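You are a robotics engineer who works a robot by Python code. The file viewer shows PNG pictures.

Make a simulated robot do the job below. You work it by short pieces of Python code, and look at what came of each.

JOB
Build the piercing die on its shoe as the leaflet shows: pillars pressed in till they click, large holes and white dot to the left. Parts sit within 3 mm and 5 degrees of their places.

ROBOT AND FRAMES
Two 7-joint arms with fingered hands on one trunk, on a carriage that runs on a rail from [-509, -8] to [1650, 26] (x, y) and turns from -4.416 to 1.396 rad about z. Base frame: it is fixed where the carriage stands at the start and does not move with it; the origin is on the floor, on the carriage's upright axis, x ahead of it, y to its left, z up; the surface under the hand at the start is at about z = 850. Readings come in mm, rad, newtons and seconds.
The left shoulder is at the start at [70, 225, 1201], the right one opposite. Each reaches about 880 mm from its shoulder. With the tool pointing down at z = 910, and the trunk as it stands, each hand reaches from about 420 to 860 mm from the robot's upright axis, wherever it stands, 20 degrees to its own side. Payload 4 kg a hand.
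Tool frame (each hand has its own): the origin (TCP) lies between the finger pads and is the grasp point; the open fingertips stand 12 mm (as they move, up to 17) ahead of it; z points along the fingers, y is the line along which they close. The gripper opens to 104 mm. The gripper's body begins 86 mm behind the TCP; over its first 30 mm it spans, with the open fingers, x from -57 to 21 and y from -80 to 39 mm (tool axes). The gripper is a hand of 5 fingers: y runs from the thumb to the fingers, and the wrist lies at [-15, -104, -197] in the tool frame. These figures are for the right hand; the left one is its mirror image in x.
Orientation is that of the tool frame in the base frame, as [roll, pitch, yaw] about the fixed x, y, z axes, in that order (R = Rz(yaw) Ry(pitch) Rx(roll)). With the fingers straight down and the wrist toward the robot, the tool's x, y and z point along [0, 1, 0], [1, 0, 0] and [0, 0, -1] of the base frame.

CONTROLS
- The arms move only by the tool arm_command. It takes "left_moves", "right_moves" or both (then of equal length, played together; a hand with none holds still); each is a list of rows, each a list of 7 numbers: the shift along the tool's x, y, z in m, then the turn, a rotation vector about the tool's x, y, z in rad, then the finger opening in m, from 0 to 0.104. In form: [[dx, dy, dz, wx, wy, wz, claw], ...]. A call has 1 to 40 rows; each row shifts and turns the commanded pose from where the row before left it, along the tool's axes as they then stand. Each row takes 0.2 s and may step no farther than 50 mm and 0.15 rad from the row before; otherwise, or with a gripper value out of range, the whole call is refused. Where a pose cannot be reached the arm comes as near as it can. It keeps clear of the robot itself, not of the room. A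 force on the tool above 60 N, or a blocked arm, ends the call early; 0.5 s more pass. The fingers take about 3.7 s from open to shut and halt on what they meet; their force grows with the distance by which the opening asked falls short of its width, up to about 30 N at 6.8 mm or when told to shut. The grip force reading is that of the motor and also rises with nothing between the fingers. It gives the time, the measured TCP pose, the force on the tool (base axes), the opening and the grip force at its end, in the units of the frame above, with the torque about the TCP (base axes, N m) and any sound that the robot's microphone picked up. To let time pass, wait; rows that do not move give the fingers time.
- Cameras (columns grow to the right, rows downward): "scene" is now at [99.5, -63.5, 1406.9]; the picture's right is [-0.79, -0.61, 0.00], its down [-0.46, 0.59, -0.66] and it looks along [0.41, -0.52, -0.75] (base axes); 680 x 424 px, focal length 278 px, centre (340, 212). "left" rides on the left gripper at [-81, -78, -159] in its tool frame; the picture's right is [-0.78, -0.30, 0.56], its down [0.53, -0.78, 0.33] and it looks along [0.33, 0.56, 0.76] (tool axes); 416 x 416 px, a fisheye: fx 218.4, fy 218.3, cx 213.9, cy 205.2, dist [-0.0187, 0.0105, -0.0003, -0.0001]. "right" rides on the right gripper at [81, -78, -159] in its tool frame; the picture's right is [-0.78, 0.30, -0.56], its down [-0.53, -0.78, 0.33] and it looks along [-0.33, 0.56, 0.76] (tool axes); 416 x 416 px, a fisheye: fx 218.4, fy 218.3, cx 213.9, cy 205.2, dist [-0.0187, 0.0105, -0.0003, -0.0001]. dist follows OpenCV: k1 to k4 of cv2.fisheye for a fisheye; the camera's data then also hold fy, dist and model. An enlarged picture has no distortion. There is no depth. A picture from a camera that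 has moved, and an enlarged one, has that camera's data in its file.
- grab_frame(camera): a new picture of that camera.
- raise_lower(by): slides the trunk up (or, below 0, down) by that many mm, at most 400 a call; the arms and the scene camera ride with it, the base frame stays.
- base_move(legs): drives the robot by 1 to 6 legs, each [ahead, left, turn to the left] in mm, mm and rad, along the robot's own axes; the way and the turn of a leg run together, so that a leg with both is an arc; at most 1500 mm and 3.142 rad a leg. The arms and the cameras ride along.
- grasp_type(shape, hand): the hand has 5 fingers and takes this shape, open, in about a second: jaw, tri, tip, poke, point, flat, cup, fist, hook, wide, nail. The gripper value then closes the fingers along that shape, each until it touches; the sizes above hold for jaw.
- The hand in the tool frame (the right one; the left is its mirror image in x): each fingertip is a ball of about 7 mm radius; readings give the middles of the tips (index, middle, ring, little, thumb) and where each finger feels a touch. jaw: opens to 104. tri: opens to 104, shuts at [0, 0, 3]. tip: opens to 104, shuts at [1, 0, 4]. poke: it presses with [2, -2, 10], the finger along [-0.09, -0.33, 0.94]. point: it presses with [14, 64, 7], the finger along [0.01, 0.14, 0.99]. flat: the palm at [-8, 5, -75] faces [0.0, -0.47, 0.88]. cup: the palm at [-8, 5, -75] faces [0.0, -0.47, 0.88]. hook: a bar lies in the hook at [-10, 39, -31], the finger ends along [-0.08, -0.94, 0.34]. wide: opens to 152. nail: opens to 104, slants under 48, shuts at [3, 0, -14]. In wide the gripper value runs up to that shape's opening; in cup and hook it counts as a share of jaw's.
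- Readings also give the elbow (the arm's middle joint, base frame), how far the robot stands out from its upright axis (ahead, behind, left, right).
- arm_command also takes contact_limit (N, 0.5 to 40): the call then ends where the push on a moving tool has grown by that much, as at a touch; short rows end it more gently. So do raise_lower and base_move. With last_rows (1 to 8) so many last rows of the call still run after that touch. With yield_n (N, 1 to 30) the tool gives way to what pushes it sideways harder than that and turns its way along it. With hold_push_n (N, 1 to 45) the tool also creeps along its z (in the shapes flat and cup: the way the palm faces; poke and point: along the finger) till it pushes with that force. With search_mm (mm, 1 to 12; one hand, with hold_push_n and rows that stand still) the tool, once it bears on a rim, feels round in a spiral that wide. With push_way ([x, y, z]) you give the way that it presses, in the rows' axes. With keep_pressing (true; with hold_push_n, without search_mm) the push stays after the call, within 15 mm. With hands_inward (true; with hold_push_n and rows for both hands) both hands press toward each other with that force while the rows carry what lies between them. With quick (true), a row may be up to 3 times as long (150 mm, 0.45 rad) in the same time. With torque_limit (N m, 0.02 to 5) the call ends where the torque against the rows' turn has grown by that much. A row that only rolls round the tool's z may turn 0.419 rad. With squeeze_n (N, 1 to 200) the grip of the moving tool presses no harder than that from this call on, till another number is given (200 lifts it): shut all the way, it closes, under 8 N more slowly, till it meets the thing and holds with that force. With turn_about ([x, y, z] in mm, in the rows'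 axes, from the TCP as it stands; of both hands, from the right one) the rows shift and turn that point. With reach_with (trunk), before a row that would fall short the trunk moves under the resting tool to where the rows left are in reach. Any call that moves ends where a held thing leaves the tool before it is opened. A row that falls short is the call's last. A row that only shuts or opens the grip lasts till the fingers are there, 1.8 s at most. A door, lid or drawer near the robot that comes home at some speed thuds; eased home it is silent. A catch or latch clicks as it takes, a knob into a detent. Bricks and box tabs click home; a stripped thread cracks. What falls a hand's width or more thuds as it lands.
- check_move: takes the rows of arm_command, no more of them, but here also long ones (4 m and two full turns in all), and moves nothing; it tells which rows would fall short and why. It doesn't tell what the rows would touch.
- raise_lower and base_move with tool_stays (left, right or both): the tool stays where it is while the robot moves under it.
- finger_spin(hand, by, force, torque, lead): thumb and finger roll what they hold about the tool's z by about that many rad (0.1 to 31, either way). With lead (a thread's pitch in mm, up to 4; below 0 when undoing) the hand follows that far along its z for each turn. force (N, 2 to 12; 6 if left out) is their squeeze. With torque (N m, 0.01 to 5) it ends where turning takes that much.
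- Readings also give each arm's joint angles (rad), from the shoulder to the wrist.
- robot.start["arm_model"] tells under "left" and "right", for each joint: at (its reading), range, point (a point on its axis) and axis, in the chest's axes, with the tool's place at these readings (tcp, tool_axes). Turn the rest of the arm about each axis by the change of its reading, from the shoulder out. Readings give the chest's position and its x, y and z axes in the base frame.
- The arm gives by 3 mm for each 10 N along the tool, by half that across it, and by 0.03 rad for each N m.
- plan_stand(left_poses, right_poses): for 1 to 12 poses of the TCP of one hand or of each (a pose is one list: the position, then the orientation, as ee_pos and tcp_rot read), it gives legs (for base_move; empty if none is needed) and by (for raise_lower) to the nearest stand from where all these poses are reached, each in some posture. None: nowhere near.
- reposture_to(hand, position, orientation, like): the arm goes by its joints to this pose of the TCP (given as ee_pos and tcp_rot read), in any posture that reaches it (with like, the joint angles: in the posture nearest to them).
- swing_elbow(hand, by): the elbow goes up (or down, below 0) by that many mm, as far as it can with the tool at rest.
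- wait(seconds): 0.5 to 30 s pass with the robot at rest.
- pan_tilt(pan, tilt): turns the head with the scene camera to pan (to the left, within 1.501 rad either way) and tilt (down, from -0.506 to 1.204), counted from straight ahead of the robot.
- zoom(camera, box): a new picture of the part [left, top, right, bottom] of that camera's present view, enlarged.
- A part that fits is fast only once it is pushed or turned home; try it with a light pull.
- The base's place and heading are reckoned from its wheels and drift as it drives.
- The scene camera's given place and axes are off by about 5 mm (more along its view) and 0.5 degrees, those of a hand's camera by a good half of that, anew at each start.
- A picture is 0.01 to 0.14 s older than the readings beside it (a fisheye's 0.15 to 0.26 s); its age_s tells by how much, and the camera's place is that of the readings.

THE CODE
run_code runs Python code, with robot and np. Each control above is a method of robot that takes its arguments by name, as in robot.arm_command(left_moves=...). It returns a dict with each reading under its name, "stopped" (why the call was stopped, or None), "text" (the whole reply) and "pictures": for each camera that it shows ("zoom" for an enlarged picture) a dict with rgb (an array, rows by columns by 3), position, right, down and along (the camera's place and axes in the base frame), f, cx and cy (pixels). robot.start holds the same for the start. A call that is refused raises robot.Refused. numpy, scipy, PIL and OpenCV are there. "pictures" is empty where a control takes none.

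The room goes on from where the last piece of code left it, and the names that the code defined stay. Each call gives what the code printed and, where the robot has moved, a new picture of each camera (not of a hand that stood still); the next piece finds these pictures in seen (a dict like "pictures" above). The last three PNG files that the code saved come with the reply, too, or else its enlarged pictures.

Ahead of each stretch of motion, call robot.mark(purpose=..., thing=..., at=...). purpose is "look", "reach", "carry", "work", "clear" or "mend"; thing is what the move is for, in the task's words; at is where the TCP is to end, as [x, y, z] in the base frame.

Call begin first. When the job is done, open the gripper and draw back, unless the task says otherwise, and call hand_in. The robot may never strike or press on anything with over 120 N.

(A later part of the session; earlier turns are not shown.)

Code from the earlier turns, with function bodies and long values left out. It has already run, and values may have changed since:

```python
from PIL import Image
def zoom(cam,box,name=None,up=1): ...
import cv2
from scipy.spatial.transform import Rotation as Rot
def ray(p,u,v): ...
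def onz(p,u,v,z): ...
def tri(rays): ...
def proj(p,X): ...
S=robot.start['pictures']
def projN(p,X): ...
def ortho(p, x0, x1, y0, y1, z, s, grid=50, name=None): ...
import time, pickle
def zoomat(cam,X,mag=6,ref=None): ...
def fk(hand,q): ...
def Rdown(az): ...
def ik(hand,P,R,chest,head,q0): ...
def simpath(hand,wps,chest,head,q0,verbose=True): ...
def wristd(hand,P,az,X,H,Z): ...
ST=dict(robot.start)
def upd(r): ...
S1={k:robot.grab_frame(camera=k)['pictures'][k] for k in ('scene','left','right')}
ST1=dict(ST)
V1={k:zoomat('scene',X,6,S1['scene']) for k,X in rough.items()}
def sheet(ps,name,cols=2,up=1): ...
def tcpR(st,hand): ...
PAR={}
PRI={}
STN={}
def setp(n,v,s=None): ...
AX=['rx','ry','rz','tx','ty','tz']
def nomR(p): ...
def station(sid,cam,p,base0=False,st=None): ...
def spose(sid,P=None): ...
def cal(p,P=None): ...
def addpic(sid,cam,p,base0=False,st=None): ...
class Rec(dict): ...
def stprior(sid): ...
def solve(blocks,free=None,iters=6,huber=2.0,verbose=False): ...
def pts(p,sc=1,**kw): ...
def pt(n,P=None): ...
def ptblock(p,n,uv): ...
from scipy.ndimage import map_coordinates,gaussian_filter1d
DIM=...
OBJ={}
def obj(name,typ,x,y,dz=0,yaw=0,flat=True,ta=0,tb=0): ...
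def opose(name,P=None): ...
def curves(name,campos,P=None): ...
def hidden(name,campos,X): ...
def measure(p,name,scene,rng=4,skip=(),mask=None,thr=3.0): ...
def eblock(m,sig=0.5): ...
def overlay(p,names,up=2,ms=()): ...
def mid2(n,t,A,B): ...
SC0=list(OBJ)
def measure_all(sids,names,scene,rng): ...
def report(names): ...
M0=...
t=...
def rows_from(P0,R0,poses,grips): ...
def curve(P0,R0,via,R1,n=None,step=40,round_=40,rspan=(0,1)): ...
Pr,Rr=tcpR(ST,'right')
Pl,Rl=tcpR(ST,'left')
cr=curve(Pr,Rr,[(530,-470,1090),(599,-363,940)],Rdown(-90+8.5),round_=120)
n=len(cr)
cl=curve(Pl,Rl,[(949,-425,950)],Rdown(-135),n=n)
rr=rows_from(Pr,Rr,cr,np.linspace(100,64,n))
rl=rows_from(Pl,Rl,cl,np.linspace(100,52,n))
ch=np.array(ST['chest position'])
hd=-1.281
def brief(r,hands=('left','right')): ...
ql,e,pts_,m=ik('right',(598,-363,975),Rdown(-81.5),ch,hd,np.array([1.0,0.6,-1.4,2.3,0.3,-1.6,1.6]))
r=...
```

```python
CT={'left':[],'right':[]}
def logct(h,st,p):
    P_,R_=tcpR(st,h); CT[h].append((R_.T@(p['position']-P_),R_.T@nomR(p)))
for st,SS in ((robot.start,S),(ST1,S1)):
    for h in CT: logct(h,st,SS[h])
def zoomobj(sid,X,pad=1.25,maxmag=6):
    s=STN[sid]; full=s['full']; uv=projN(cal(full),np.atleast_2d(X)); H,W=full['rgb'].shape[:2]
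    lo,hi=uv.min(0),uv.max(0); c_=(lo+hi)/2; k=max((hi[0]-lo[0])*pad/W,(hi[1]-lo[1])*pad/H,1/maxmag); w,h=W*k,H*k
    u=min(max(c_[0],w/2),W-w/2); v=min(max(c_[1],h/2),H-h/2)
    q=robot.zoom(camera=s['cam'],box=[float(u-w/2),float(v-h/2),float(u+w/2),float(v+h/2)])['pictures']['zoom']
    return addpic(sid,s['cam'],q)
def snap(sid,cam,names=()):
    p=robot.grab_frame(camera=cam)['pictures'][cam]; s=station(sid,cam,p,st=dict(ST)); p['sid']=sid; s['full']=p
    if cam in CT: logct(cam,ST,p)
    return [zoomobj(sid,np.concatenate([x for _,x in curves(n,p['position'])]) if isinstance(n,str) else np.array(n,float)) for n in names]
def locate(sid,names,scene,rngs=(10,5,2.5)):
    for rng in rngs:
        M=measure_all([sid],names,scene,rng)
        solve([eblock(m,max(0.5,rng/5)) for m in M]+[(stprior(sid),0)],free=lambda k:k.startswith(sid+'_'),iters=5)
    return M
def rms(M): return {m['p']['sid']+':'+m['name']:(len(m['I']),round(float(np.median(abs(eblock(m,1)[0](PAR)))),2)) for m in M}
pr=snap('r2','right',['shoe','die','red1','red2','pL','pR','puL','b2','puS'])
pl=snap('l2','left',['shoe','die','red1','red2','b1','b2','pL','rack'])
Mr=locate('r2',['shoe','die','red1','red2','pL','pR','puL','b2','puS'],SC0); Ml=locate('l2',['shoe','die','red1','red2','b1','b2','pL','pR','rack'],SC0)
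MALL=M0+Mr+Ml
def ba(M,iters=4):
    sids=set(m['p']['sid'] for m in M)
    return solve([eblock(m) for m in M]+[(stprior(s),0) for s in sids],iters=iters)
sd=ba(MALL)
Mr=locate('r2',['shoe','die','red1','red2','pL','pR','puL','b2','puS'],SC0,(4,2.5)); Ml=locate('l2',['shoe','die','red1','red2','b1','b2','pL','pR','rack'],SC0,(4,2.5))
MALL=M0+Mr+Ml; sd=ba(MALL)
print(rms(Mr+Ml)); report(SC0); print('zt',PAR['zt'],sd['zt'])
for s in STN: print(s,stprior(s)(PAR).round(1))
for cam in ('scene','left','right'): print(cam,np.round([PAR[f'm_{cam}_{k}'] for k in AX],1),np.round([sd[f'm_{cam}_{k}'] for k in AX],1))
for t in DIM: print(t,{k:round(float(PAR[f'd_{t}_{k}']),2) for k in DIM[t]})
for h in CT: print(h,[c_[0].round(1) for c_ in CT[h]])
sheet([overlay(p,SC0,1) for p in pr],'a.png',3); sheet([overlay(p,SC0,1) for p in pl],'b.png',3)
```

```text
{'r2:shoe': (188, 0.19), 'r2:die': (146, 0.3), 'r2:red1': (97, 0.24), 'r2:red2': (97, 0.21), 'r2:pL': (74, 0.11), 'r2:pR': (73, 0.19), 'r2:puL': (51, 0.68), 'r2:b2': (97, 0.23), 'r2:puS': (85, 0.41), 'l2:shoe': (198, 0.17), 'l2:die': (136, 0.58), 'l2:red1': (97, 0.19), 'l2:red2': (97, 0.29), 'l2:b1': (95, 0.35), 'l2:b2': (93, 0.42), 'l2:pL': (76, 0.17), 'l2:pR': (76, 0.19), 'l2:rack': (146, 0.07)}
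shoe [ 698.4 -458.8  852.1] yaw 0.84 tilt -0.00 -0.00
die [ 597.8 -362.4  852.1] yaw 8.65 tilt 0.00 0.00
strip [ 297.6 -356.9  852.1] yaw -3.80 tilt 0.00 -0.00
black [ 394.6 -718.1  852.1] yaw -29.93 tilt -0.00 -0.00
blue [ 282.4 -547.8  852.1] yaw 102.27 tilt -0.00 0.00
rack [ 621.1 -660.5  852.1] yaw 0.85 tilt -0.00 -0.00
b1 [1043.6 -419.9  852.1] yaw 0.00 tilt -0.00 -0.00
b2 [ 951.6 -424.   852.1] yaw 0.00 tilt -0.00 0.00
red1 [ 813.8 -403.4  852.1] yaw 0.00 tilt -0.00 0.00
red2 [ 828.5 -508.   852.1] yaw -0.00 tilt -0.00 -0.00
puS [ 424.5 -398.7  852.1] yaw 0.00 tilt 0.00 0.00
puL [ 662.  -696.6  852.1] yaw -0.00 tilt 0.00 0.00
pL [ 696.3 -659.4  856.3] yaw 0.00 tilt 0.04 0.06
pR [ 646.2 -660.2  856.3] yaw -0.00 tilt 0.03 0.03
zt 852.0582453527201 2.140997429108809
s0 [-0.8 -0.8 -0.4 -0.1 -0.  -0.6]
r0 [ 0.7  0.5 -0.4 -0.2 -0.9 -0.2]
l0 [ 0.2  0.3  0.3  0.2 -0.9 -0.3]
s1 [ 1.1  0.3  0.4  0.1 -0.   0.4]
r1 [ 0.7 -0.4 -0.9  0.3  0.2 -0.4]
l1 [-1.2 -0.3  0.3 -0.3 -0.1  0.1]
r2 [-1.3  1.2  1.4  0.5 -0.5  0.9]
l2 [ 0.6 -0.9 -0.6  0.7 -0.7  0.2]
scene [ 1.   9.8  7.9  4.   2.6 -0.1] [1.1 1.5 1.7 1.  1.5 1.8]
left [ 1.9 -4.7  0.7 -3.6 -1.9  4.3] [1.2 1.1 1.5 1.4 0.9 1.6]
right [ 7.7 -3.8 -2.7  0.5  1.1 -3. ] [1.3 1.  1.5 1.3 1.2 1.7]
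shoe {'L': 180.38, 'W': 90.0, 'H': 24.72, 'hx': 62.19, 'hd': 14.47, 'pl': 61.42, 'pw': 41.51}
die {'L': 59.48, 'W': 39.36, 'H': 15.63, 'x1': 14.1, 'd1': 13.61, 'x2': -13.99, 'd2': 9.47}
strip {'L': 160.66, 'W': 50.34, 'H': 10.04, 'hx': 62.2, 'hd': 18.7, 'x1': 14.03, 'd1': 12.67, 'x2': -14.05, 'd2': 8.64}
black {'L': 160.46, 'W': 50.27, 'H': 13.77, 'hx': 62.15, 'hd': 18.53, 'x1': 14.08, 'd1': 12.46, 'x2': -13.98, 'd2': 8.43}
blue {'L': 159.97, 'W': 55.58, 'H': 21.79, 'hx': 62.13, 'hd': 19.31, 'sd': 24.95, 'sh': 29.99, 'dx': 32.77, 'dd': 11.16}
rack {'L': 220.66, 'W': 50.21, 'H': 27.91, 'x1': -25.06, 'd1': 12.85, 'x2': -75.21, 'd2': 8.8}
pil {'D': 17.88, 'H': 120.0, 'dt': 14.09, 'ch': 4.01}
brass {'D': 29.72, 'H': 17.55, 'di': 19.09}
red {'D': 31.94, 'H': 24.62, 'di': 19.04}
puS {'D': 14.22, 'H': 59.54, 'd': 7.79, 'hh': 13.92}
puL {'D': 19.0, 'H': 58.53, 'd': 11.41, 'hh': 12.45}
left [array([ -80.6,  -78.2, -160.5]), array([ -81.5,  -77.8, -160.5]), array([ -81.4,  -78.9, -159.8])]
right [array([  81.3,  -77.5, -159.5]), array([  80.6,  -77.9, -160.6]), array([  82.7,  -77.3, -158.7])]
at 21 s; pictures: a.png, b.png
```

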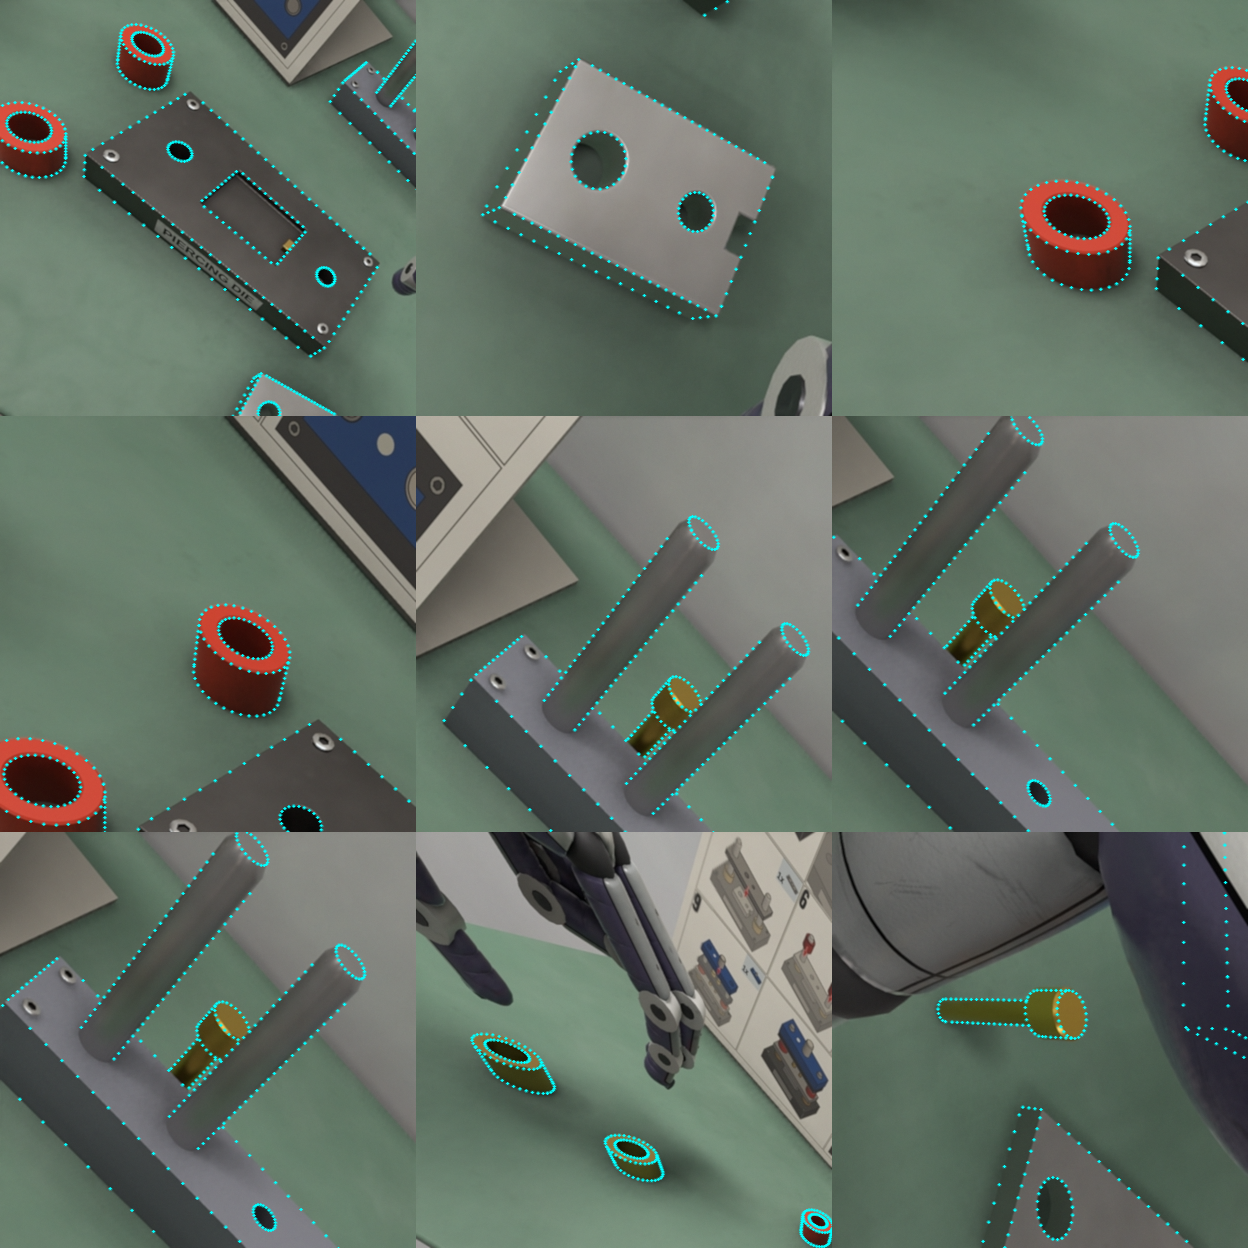

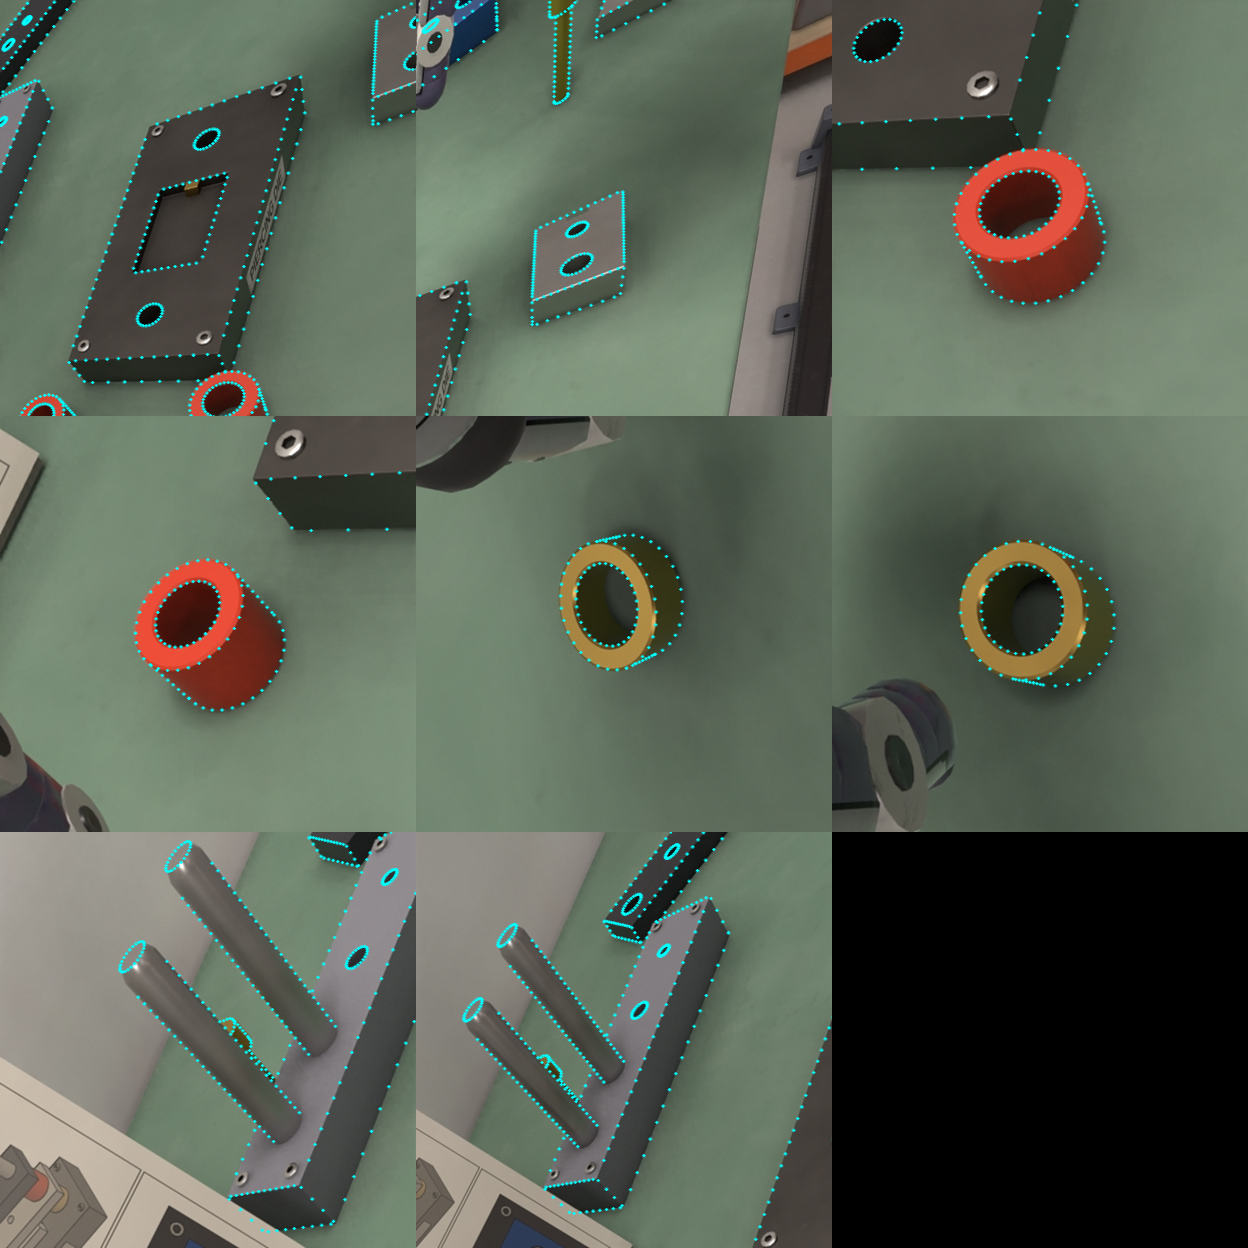

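```python
def stprior(sid):
    def f(P):
        s=STN[sid]; pos,R=spose(sid,P); m=np.array([P[f"m_{s['cam']}_{k}"] for k in AX])
        p0=s['pos']+s['R']@m[3:]; R0=s['R']@Rot.from_rotvec(m[:3]/1000).as_matrix()
        if s['base0']:
            B=Rot.from_euler('z',P['b0a']/1000).as_matrix(); p0=B@p0+[P['b0x'],P['b0y'],0]; R0=B@R0
        return np.r_[(pos-p0)/0.8,Rot.from_matrix(R@R0.T).as_rotvec()*1000/1.2]
    return f
PRI['d_strip_hx']=(62,0.06);PRI['d_shoe_hx']=(62,0.06)
sd=ba(MALL); report(['shoe','die','pR','b2']); print(PAR['zt'],sd['zt'])
for s in STN: print(s,stprior(s)(PAR).round(1))
print(ST['left_fingertips'],ST['left_grip_width'])
o,R=opose('shoe'); top=PAR['d_shoe_H']
pk=zoomobj('r2',[o+R@[sx*31,sy*21,top] for sx in (1,-1) for sy in (1,-1)],1.05)
im=cv2.resize(pk['rgb'],None,fx=3,fy=3,interpolation=cv2.INTER_CUBIC); im=(255*(im/255)**0.6).astype(np.uint8)
for dz,col in ((0,(0,255,255)),(4,(255,0,0)),(6,(0,255,0)),(8,(255,255,0))):
    for x in np.linspace(-25,25,6):
        u=projN(cal(pk),o+R@[x,-20.75,top-dz])*3; cv2.circle(im,(int(u[0]),int(u[1])),2,col,-1)
Image.fromarray(im).save('a.png')
Pl,Rl=tcpR(ST,'left'); tips=[Pl+Rl@np.array(t) for t in ST['left_fingertips']]
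ss=snap('s2','scene',['red1','b2','pL',np.array(tips)])
locate('s2',['red1','red2','b1','b2','pL','pR','rack'],SC0)
def drawtips(p,h,st,up=2):
    im=cv2.resize(p['rgb'],None,fx=up,fy=up,interpolation=cv2.INTER_CUBIC); q=cal(p); P_,R_=tcpR(st,h)
    for t in st[h+'_fingertips']:
        X=P_+R_@np.array(t); d=X-q['position']; d/=np.linalg.norm(d); e1=np.cross(d,[0,0,1.]); e1/=np.linalg.norm(e1); e2=np.cross(d,e1)
        for a_ in np.linspace(0,6.28,24): u=projN(q,X+7*(np.cos(a_)*e1+np.sin(a_)*e2))*up; cv2.circle(im,(int(u[0]),int(u[1])),1,(0,255,0),-1)
    return im
Image.fromarray(drawtips(ss[3],'left',ST)).save('b.png')
Image.fromarray(drawtips(pr[7],'left',ST)).save('c.png')
```

```text
shoe [ 698.7 -459.1  853.1] yaw 0.84 tilt -0.00 -0.00
die [ 598.3 -362.9  853.1] yaw 8.65 tilt 0.00 0.00
pR [ 646.6 -660.   857.1] yaw -0.00 tilt 0.03 0.03
b2 [ 951.2 -424.4  853.1] yaw 0.00 tilt -0.00 0.00
853.1452493587041 2.0990910839820196
s0 [-0.6 -0.4 -0.3 -0.1 -0.  -0.4]
r0 [ 0.6  0.3 -0.3 -0.3 -1.1  0. ]
l0 [ 0.1  0.2  0.2  0.2 -0.8 -0.1]
s1 [ 0.7  0.   0.3  0.1 -0.   0.2]
r1 [ 1.1 -0.1 -1.   0.4  0.3 -0.7]
l1 [-0.6  0.  -0.2 -0.3 -0.1  0. ]
r2 [-1.4  0.9  1.5  0.6 -0.6  0.9]
l2 [ 0.2 -0.8 -0.1  0.8 -0.7  0.1]
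[[-8.0, 32.9, 4.3], [8.9, 33.6, 4.1], [25.3, -7.0, -55.2], [36.0, -8.2, -60.7], [0.1, -33.8, 3.0]] 51.3
at 21 s; pictures: a.png, b.png, c.png
```

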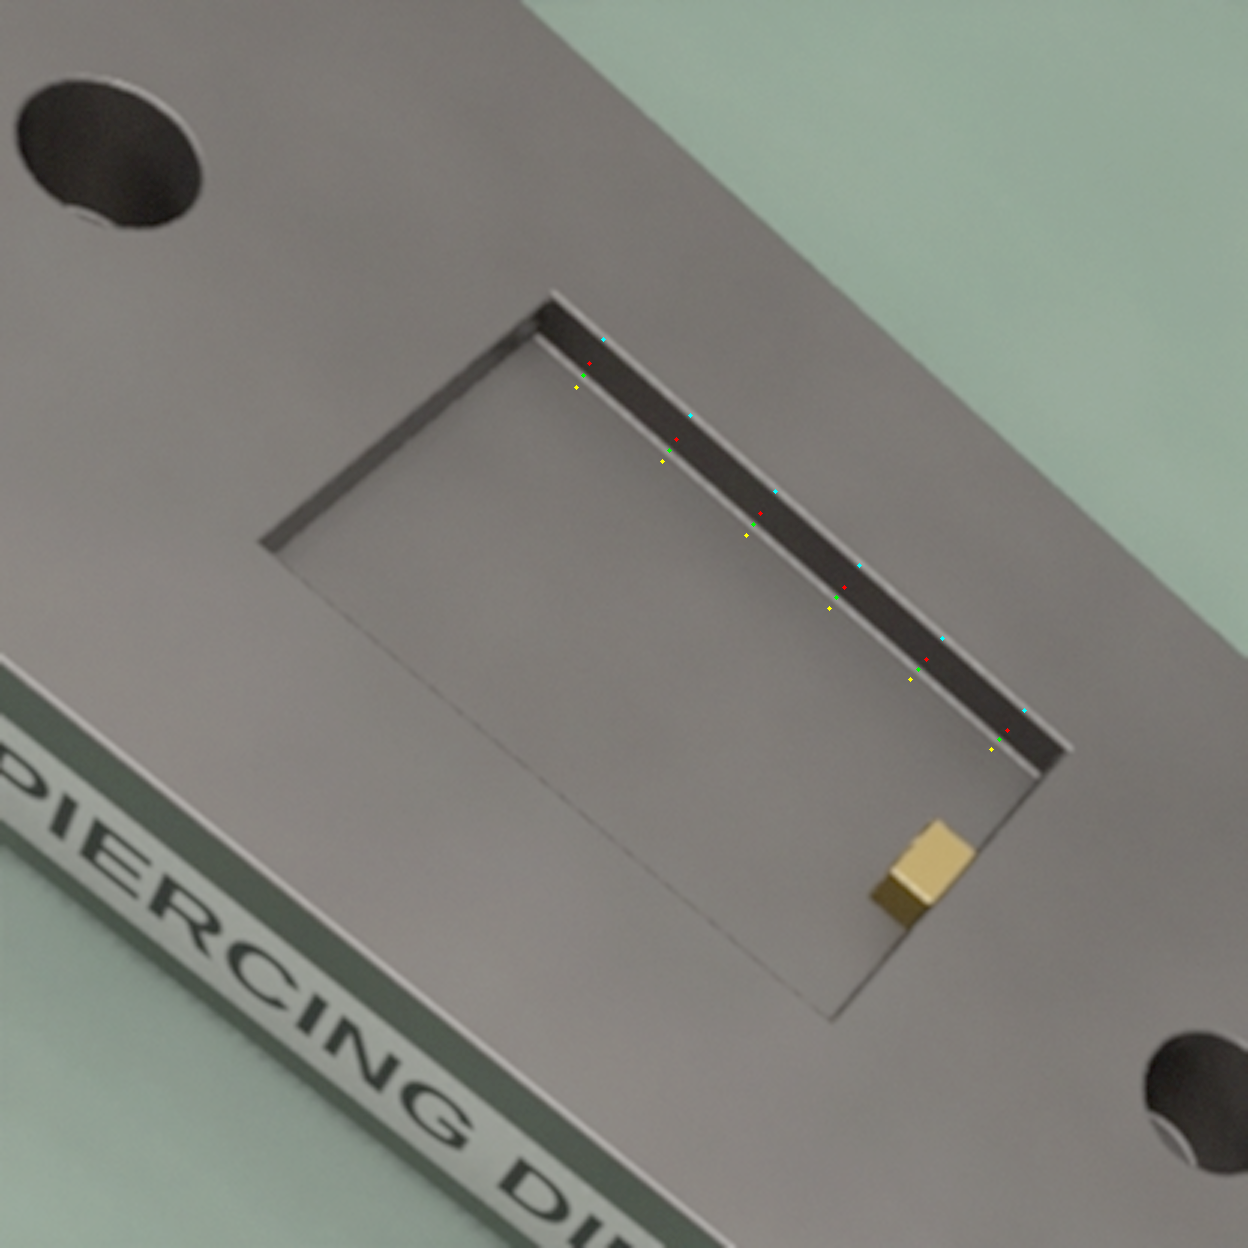

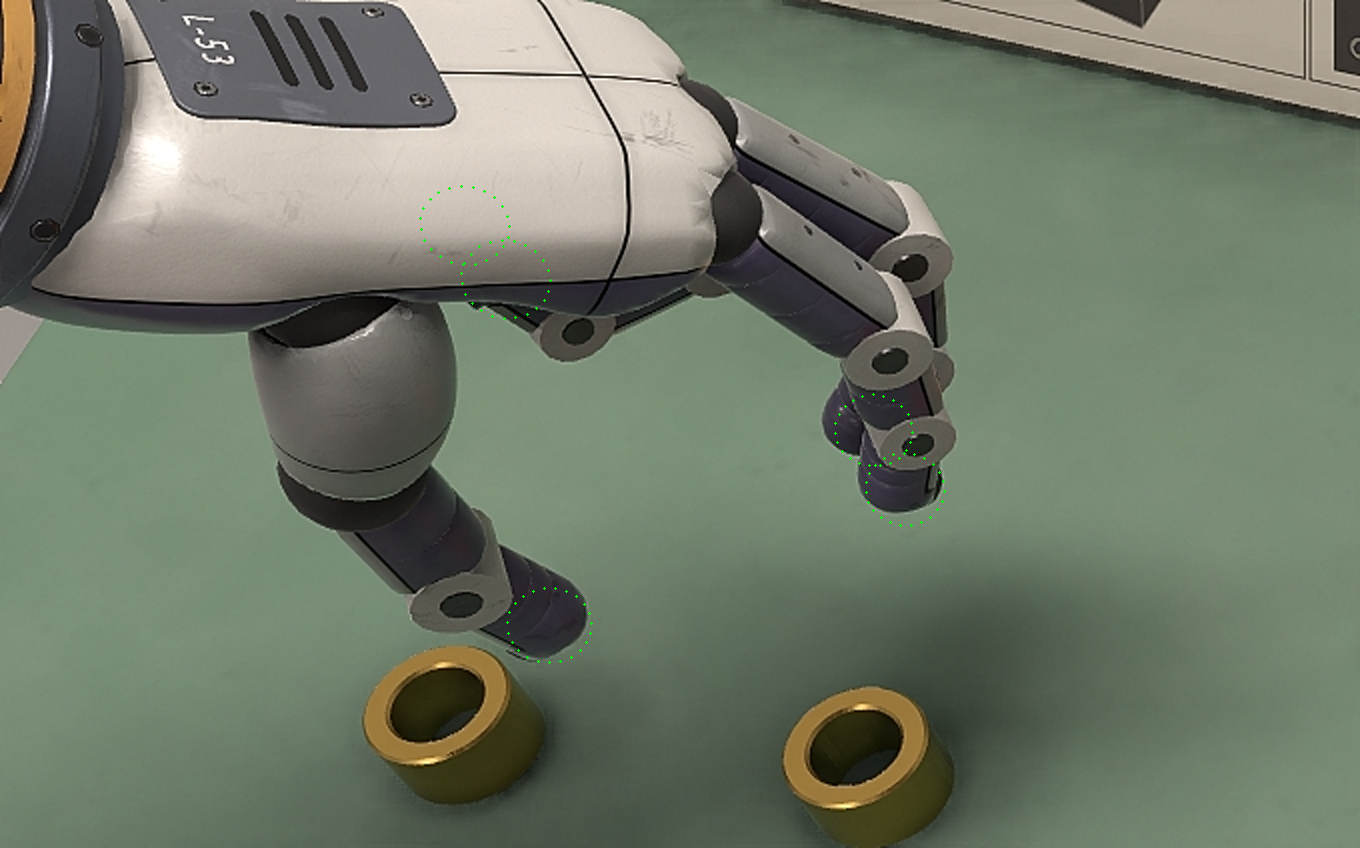

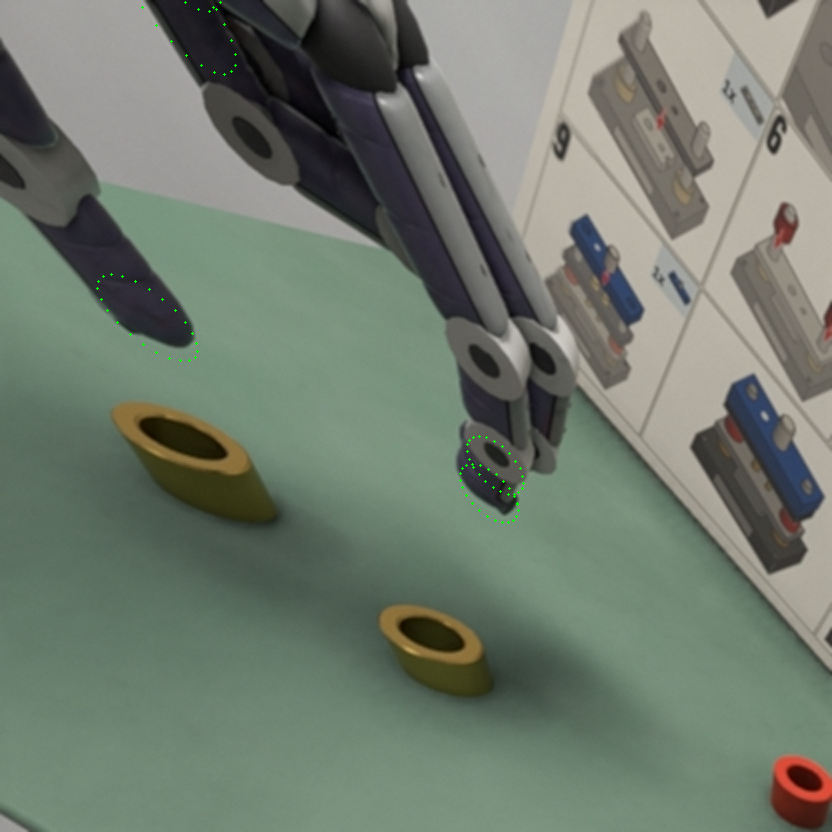

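```python
PRI['zt']=(851,0.8); sd=ba(MALL); report(['shoe','die'])
CMD={'left':(np.array([949,-425,950.]),Rdown(-135)),'right':(np.array([598,-363,975.]),Rdown(-81.5))}
GR={'left':52,'right':102}
def go(h,via,R1=None,g=None,n=None,step=40,round_=40,rspan=(0,1),gspan=(0,0.01),check=True,tail=0,**kw):
    P0,R0=CMD[h]; R1=R0 if R1 is None else R1; g=GR[h] if g is None else g
    c_=curve(P0,R0,via,R1,n,step,round_,rspan); c_+=[c_[-1]]*tail
    gs=np.interp(np.arange(1,len(c_)+1)/len(c_),gspan,[GR[h],g])
    rows=rows_from(P0,R0,c_,gs)
    if check:
        t_=robot.check_move(**{h+'_moves':rows})['text']
        if 'short' in t_.split('fingertips')[0]: print(t_); raise RuntimeError('falls short')
    r=upd(robot.arm_command(**{h+'_moves':rows},**kw)); GR[h]=g
    CMD[h]=c_[-1] if not (r['stopped'] or 'hold_push_n' in kw or 'yield_n' in kw) else tcpR(r,h)
    brief(r,[h]); return r
def grip(h,g,rows=1,**kw):
    r=upd(robot.arm_command(**{h+'_moves':[[0,0,0,0,0,0,g/1000]]*rows},**kw)); GR[h]=g; brief(r,[h]); print('  tips',[r[h+'_fingertips'][i] for i in (0,1,4)]); return r
robot.mark(purpose='reach',thing='die block',at=[598,-363,866])
go('right',[(598.3,-362.9,866.5)],Rdown(-90+8.65),g=52,n=8)
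grip('right',0,squeeze_n=20);
```

```text
shoe [ 698.6 -459.   851.2] yaw 0.85 tilt -0.00 -0.00
die [ 598.2 -362.8  851.2] yaw 8.65 tilt 0.00 0.00
t 22.8 stopped: None
  right [598.2, -364.1, 864.6] [3.14, 0.002, 0.149] F [0.1, -0.6, 0.0] T [0.0, -0.01, 0.05] w 52.1 g 0.1 q [1.367, 0.387, -2.231, 2.243, 0.41, -1.58, 2.309]
  > right joints allow a turn about the tool's z of : [1.047, -1.571]
t 24.4 stopped: None
  right [598.3, -364.3, 864.7] [3.14, 0.002, 0.149] F [0.7, -0.4, 0.7] T [0.02, -0.01, -0.04] w 34.7 g 19.4 q [1.367, 0.387, -2.231, 2.243, 0.41, -1.58, 2.309]
  > left_mean force : [-0.2, -0.17, 0.01]
  > right_mean force : [0.12, -0.08, -0.03]
  > right_touch : [[7.8, 18.9, 4.5], [-8.7, 19.6, 2.9], None, None, [-0.3, -20.1, 2.7]]
  > right joints allow a turn about the tool's z of : [1.047, -1.571]
  tips [[7.7, 23.9, 4.2], [-8.6, 24.2, 2.4], [0.2, -24.9, 3.0]]
at 24 s; pictures: scene, right
```

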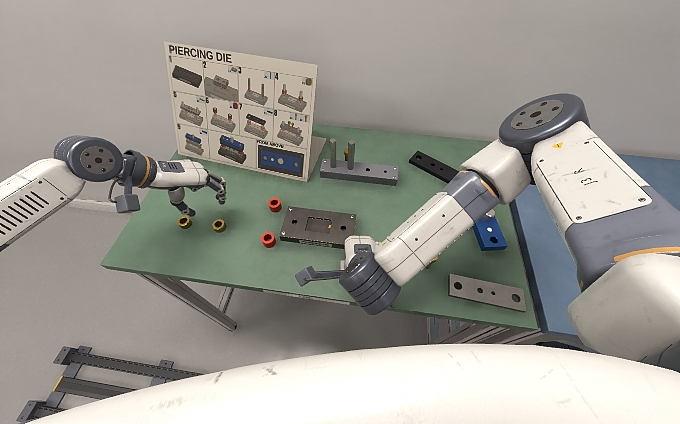

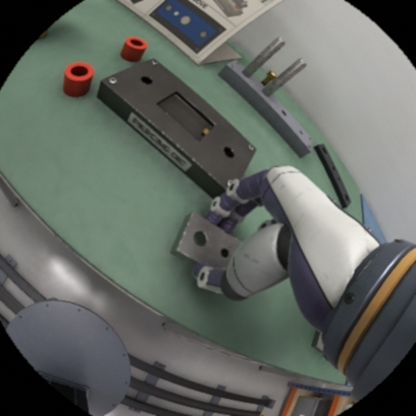

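```python
def tcp_cam(sid):
    h=STN[sid]['cam']; pos,R=spose(sid); m=np.array([PAR[f'm_{h}_{k}'] for k in AX])
    Rn=R@Rot.from_rotvec(m[:3]/1000).as_matrix().T; pn=pos-Rn@m[3:]
    t=np.mean([c_[0] for c_ in CT[h]],0); Rc=Rot.from_matrix([c_[1] for c_ in CT[h]]).mean().as_matrix()
    Rt=Rn@Rc.T; return pn-Rt@t,Rt
def handmask(h,P_,R_,tips):
    sx=1 if h=='right' else -1; T=[np.array(t,float) for t in tips]
    caps=[(T[4],T[4]+[2*sx,-10,-25],9.5),(T[4]+[2*sx,-10,-25],[3*sx,-40,-50],13),([3*sx,-40,-55],[5*sx,-35,-90],19)]
    for i in (0,1): caps+=[(T[i],[T[i][0],T[i][1]*0.6+30,-35],9),([T[i][0],T[i][1]*0.6+30,-35],[T[i][0],30,-85],10)]
    caps+=[([-10*sx,10,-95],[-15*sx,-50,-130],35),([-15*sx,-50,-130],[-15*sx,-104,-197],45),([81*sx,-82,-175],[40*sx,-90,-175],18)]
    Sp=[];Rr=[]
    for a_,b_,r_ in caps:
        for s in np.linspace(0,1,10): Sp.append(P_+R_@(np.array(a_)*(1-s)+np.array(b_)*s)); Rr.append(r_)
    Sp=np.array(Sp);Rr=np.array(Rr)
    def f(q,X,uv):
        keep=np.ones(len(Sp),bool)
        if STN[q['sid']]['cam']==h: keep[-20:]=False
        d=X-q['position']; L=np.linalg.norm(d,axis=1); d=d/L[:,None]; c_=Sp[keep]-q['position']; t=d@c_.T
        dist2=(c_**2).sum(1)[None]-t**2
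        return ((dist2<Rr[keep]**2)&(t>0)&(t<L[:,None]+3)).any(1)
    return f
def setpose(name,typ,o,R):
    z=R[:,2]; ax=np.cross([0,0,1.],z); ang=np.arcsin(np.linalg.norm(ax)); rv=ax/(np.linalg.norm(ax)+1e-12)*ang
    Rz=Rot.from_rotvec(-rv).as_matrix()@R
    obj(name,typ,o[0],o[1],o[2]-PAR['zt'],np.degrees(np.arctan2(Rz[1,0],Rz[0,0])),False,*np.degrees(rv[:2]))
def fitobj(name,pics,scene,mask=None,rngs=(12,6,3,2.5),skip=(),extra=()):
    for rng in rngs:
        M=[m for m in (measure(p,name,scene,rng,skip,mask) for p in pics) if m]
        sd=solve([eblock(m,max(0.5,rng/5)) for m in M],free=lambda k:k.startswith(f'o_{name}_') or k in extra,iters=6)
    report([name]); print('  sd',[round(float(sd[f'o_{name}_{k}']),2) for k in ('x','y','dz','yaw','ta','tb')],rms(M)); return M
def ang(R): 
    return 'az %.2f tilt %.2f %.2f'%(np.degrees(np.arctan2(R[1,1],R[0,1])),np.degrees(R[1,2]),np.degrees(-R[0,2]))
SC=[n for n in SC0 if n!='die']
p3=snap('r3','right',['shoe','red1','red2','pL','rack','die']); M3=locate('r3',['shoe','red1','red2','pL','pR','rack'],SC); MALL+=M3
P3,R3=tcp_cam('r3'); print('tcp by camera',P3.round(1),ang(R3))
setpose('die3','die',*opose('die')); fitobj('die3',p3[-1:],SC,handmask('right',P3,R3,ST['right_fingertips']))
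od,Rd=opose('die3'); hold=(R3.T@(od-P3),R3.T@Rd); print('in hand',hold[0].round(1))
os_,Rs=opose('shoe'); ZS=os_[2]+PAR['d_shoe_H']
robot.mark(purpose='carry',thing='die block',at=[float(os_[0]),float(os_[1]),884])
x0,y0,z0=CMD['right'][0]
go('right',[(x0,y0,z0+48),(os_[0],os_[1],z0+48),(os_[0],os_[1],z0+24.7+8)],Rdown(-90+0.85),step=22,round_=20,tail=2)
p4=snap('r4','right',['shoe','red1','red2','pL','rack']); M4=locate('r4',['shoe','red1','red2','pL','pR','rack'],SC)
P4,R4=tcp_cam('r4'); print('tcp by camera',P4.round(1),ang(R4))
setpose('die4','die',P4+R4@hold[0],R4@hold[1])
def zo(sid,n,**k): return zoomobj(sid,np.concatenate([x for _,x in curves(n,STN[sid]['pos'])]),**k)
q4=snap('l4','left',['shoe','red1','red2','pL','b2']); Ml4=locate('l4',['shoe','red1','red2','pL','pR','b2'],SC)
pp=[zo('r4','die4'),zo('l4','die4')]
fitobj('die4',pp,SC,handmask('right',P4,R4,ST['right_fingertips'])); report(['shoe'])
sheet([overlay(p,['die4','shoe'],2) for p in pp],'a.png')
```

```text
tcp by camera [ 598.1 -363.3  865. ] az -81.48 tilt -0.09 0.19
die3 [ 598.5 -362.1  852.1] yaw 9.24 tilt 0.13 0.08
  sd [0.17, 0.26, 0.36, 0.16, 0.31, 0.27] {'r3:die3': (93, 0.28)}
in hand [ 0.6 -1.1 12.8]
t 27.1 stopped: None
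  right [699.0, -458.9, 899.3] [-3.138, -0.002, 0.018] F [-0.1, -0.1, -2.0] T [-0.01, -0.02, -0.02] w 33.7 g 19.9 q [1.436, 0.236, -2.005, 1.852, 0.709, -1.47, 2.126]
  > left_mean force : [-0.08, -0.04, 0.65]
  > right_mean force : [-0.52, 0.15, -2.95]
  > right_touch : [[8.5, 19.5, 3.7], [-8.5, 19.2, 3.3], None, None, [0.4, -21.2, 3.0]]
  > right joints allow a turn about the tool's z of : [1.396, -1.571]
tcp by camera [ 699.7 -458.3  898.8] az -88.90 tilt 0.29 -0.00
die4 [ 699.5 -457.8  884.4] yaw 1.48 tilt -0.36 0.21
  sd [0.09, 0.09, 0.11, 0.11, 0.22, 0.15] {'r4:die4': (97, 0.47), 'l4:die4': (118, 0.48)}
shoe [ 698.6 -459.   851.2] yaw 0.85 tilt -0.00 -0.00
at 27 s; pictures: scene, right, a.png
```

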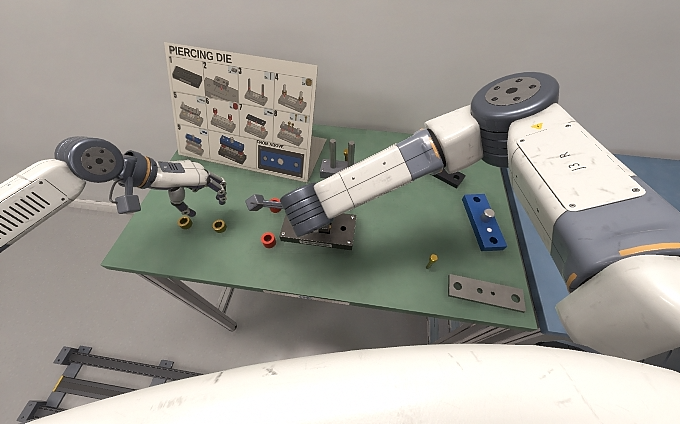

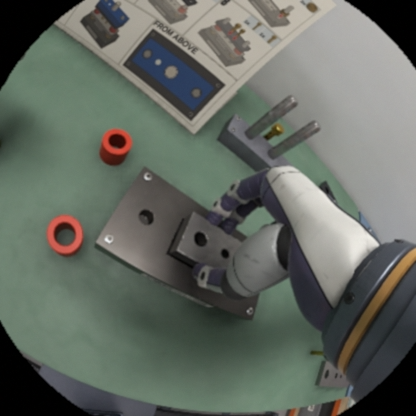

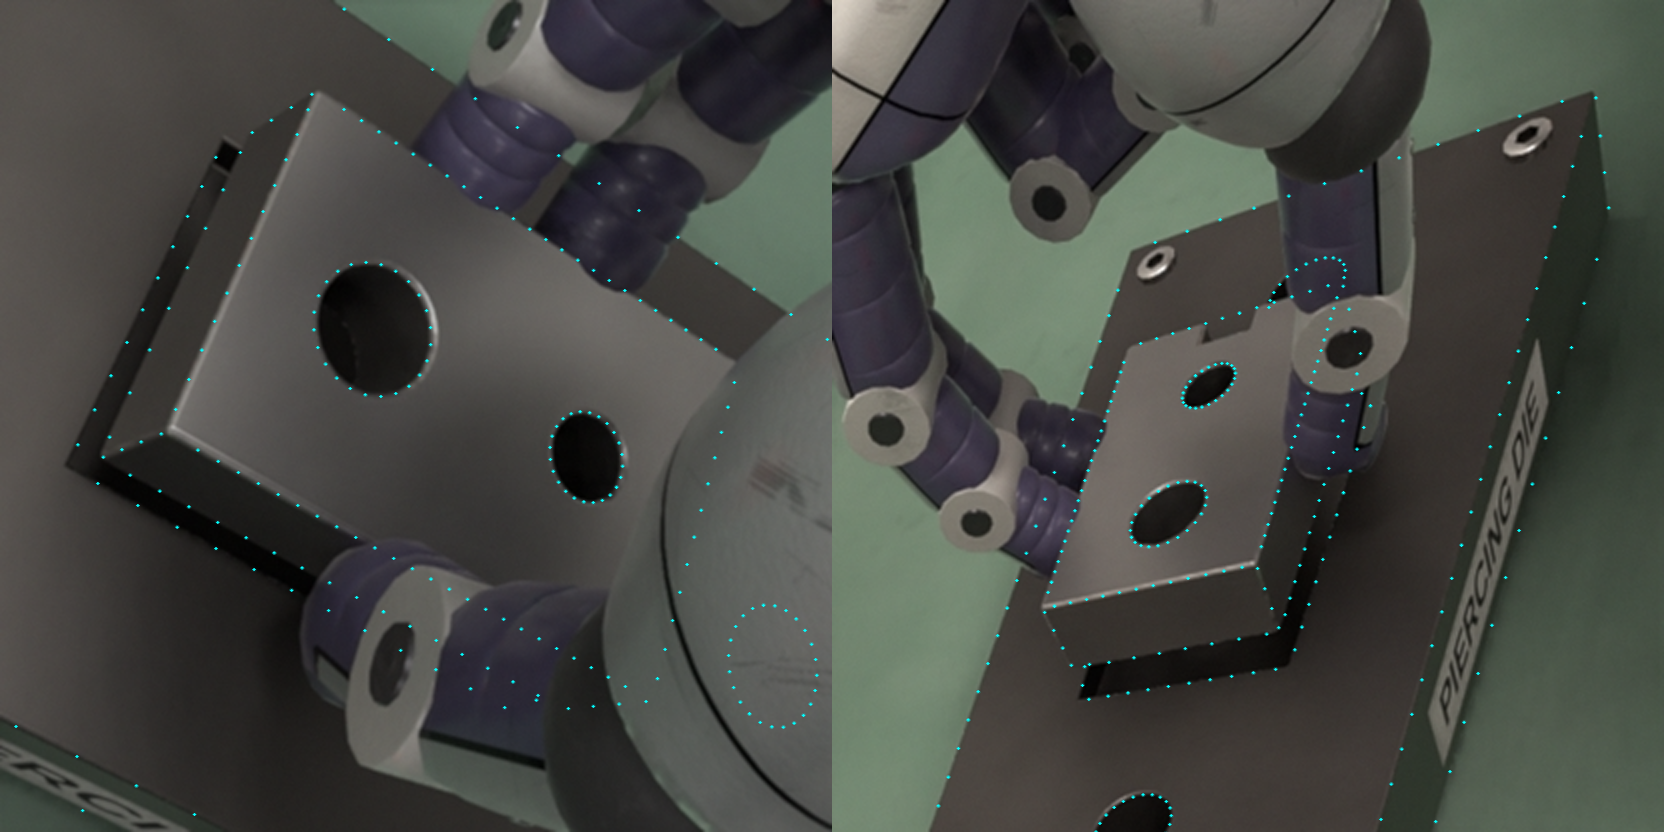

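```python
MALL+=M4
def aim(h,name,ot,Rt=None,pivot=(0,0,0)):
    """commanded TCP pose that brings the held part's point `pivot` to ot, with orientation Rt (None: only upright)"""
    o,R=opose(name); pv=o+R@np.array(pivot,float)
    if Rt is None:
        ax=np.cross(R[:,2],[0,0,1.]); dR=Rot.from_rotvec(ax).as_matrix()
    else: dR=Rt@R.T
    P0,R0=CMD[h]; return np.array(ot,float)+dR@(P0-pv),dR@R0
Pa,Ra=aim('right','die4',[os_[0],os_[1],ZS+4],Rs); print(Pa.round(1),ang(Ra))
r=go('right',[Pa,Pa-[0,0,12]],Ra,n=6,round_=2,rspan=(0,0.3),contact_limit=5)
def view(tag,name,typ,h,hold,scene,refs=('shoe','red1','red2','rack'),cams=('right','left'),fit=True,show=None,rngs=(12,6,3,2.5),skip=(),extra=(),init=None,maxmag=6):
    for cam in cams:
        sid=cam[0]+tag; snap(sid,cam,refs); Mx=locate(sid,refs,scene); print(sid,rms(Mx),stprior(sid)(PAR).round(1))
    P_,R_=tcp_cam(h[0]+tag); print('tcp by camera',P_.round(1),ang(R_),'| cmd',CMD[h][0].round(1),ang(CMD[h][1]))
    if init is None: setpose(name,typ,P_+R_@hold[0],R_@hold[1])
    else: setpose(name,typ,*init)
    pp=[zo(cam[0]+tag,name,maxmag=maxmag) for cam in cams]
    if fit: fitobj(name,pp,scene,handmask(h,P_,R_,ST[h+'_fingertips']),rngs,skip,extra)
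    sheet([overlay(p,[name]+list(show or []),2) for p in pp],'a.png')
    o,R=opose(name); hh=(R_.T@(o-P_),R_.T@R); print('in hand',hh[0].round(1),hh[1][:,2].round(3)); return hh,pp
od,Rd=opose('die4'); hold=(R4.T@(od-P4),R4.T@Rd)
hold,pp=view('5','die5','die','right',hold,SC,show=['shoe']); print('pocket floor',ZS-6)
```

```text
[ 697.5 -460.3  894.6] az -89.78 tilt 0.35 -0.22
t 28.7 stopped: stopped in row 5 (right hand): the force on the tool changed by as much as was asked; the commanded pose now lies on the row's line, as far along as the tool got
  right [698.4, -460.4, 891.4] [-3.136, -0.002, 0.004] F [0.8, -0.3, -1.2] T [0.01, -0.02, 0.02] w 33.8 g 19.7 q [1.417, 0.237, -2.007, 1.834, 0.695, -1.468, 2.129]
  > right_touch : [[8.3, 19.2, 4.4], [-9.1, 18.7, 3.1], None, None, [0.1, -20.6, 3.2]]
  > right joints allow a turn about the tool's z of : [1.396, -1.571]
  > stopped in row 5 (right hand) : the force on the tool changed by as much as was asked; the commanded pose now lies on the row's line, as far along as the tool got
r5 {'r5:shoe': (133, 0.2), 'r5:red1': (92, 0.22), 'r5:red2': (96, 0.3), 'r5:rack': (87, 0.2)} [ 2.7  1.4 -0.2  0.4  0.2  2. ]
l5 {'l5:shoe': (160, 0.15), 'l5:red1': (97, 0.23), 'l5:red2': (97, 0.28), 'l5:rack': (142, 0.11)} [ 1.2 -1.4 -1.   0.1 -0.1  0.4]
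tcp by camera [ 698.5 -461.1  890.5] az -89.66 tilt 0.24 -0.10 | cmd [ 698.4 -460.4  891.4] az -89.77 tilt 0.32 -0.11
die5 [ 697.8 -460.7  876.4] yaw 0.66 tilt -0.41 0.42
  sd [0.09, 0.09, 0.11, 0.11, 0.22, 0.16] {'r5:die5': (98, 0.45), 'l5:die5': (117, 0.52)}
in hand [-0.7 -0.3 14.1] [ 0.009 -0.011 -1.   ]
pocket floor 869.8498481580027
at 29 s; pictures: scene, right, a.png
```

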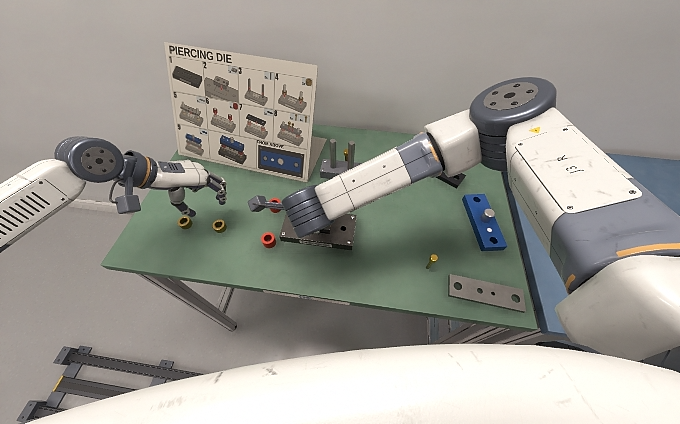

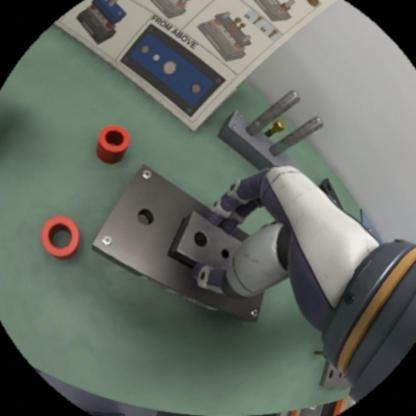

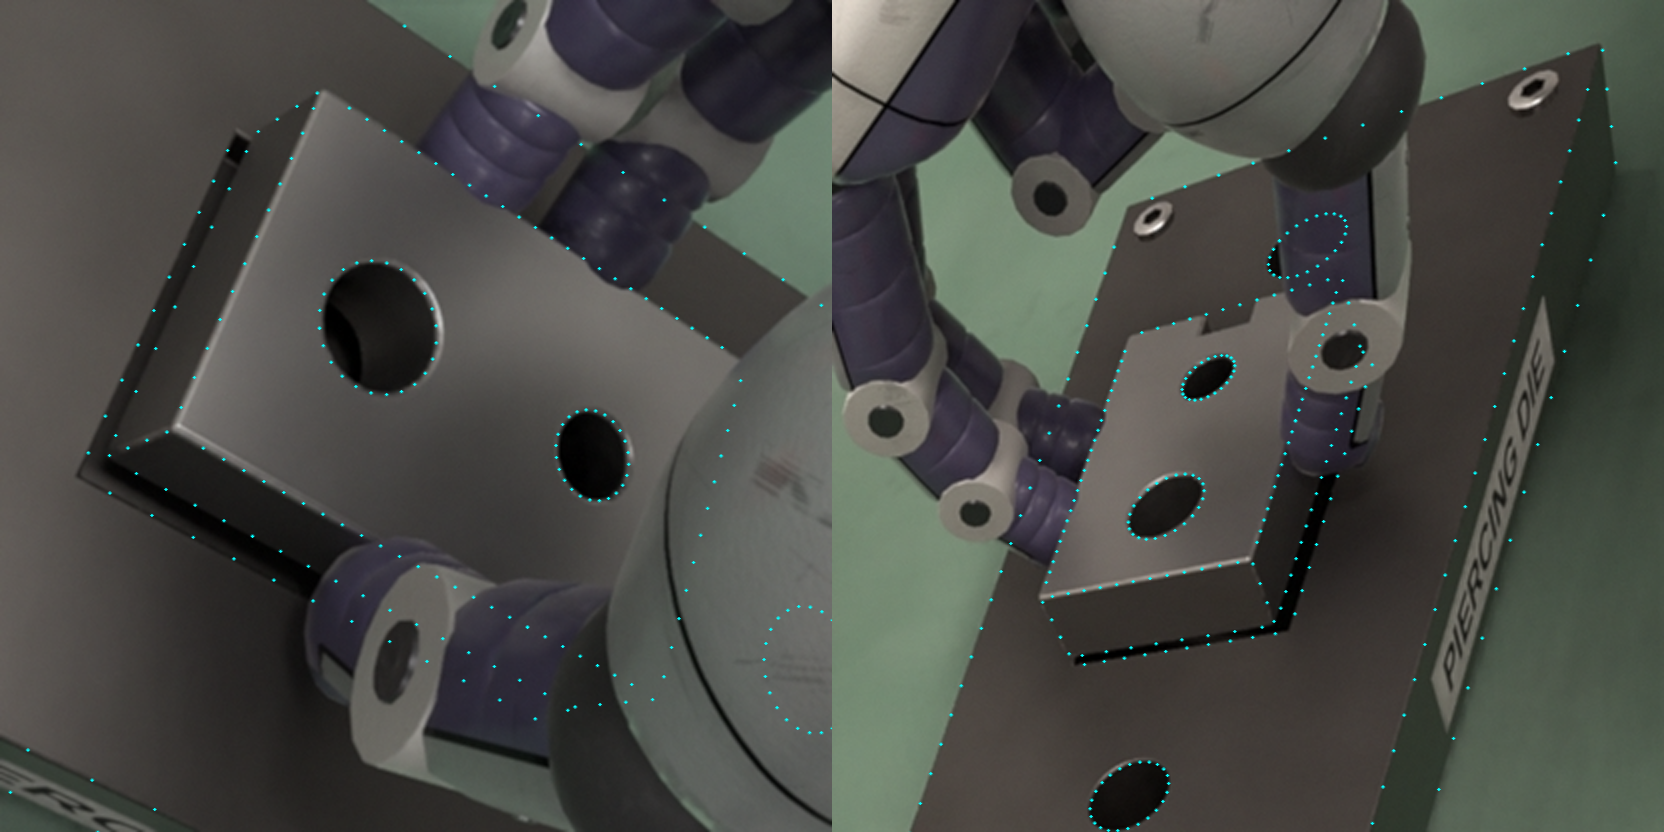

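```python
robot.mark(purpose='carry',thing='die block',at=[699,-459,884])
P0,R0=CMD['right']
r=go('right',[P0+[0.7,1.6,0]],n=2,tail=7,hold_push_n=4)
hold,pp=view('6','die6','die','right',hold,SC,show=['shoe']); print('pocket floor',ZS-6)
```

```text
t 30.8 stopped: None
  right [699.5, -459.6, 888.0] [-3.136, 0.0, 0.004] F [-0.1, 0.7, 1.3] T [0.04, 0.04, -0.04] w 33.1 g 19.3 q [1.41, 0.23, -2.009, 1.829, 0.691, -1.471, 2.133]
  > left_mean force : [0.13, 0.39, -0.22]
  > right_mean force : [0.43, -0.11, -0.1]
  > right_touch : [[7.7, 19.1, 3.9], [-9.2, 20.2, 2.9], None, None, [0.2, -19.5, 2.7]]
  > right joints allow a turn about the tool's z of : [1.396, -1.571]
r6 {'r6:shoe': (135, 0.22), 'r6:red1': (93, 0.27), 'r6:red2': (96, 0.31), 'r6:rack': (89, 0.17)} [-0.3 -0.3 -0.   0.8  0.8 -0.1]
l6 {'l6:shoe': (160, 0.14), 'l6:red1': (97, 0.25), 'l6:red2': (97, 0.31), 'l6:rack': (146, 0.11)} [ 0.9 -0.6 -0.5 -0.3 -0.3  0.4]
tcp by camera [ 699.4 -458.8  888.2] az -89.68 tilt 0.22 0.04 | cmd [ 699.5 -459.6  888. ] az -89.77 tilt 0.32 0.00
die6 [ 697.8 -458.4  874.2] yaw 0.71 tilt -0.43 5.53
  sd [0.1, 0.1, 0.13, 0.12, 0.25, 0.18] {'r6:die6': (84, 0.54), 'l6:die6': (100, 0.5)}
in hand [-1.6 -0.3 14. ] [ 0.096 -0.011 -0.995]
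pocket floor 869.8498481580027
at 31 s; pictures: scene, a.png
```

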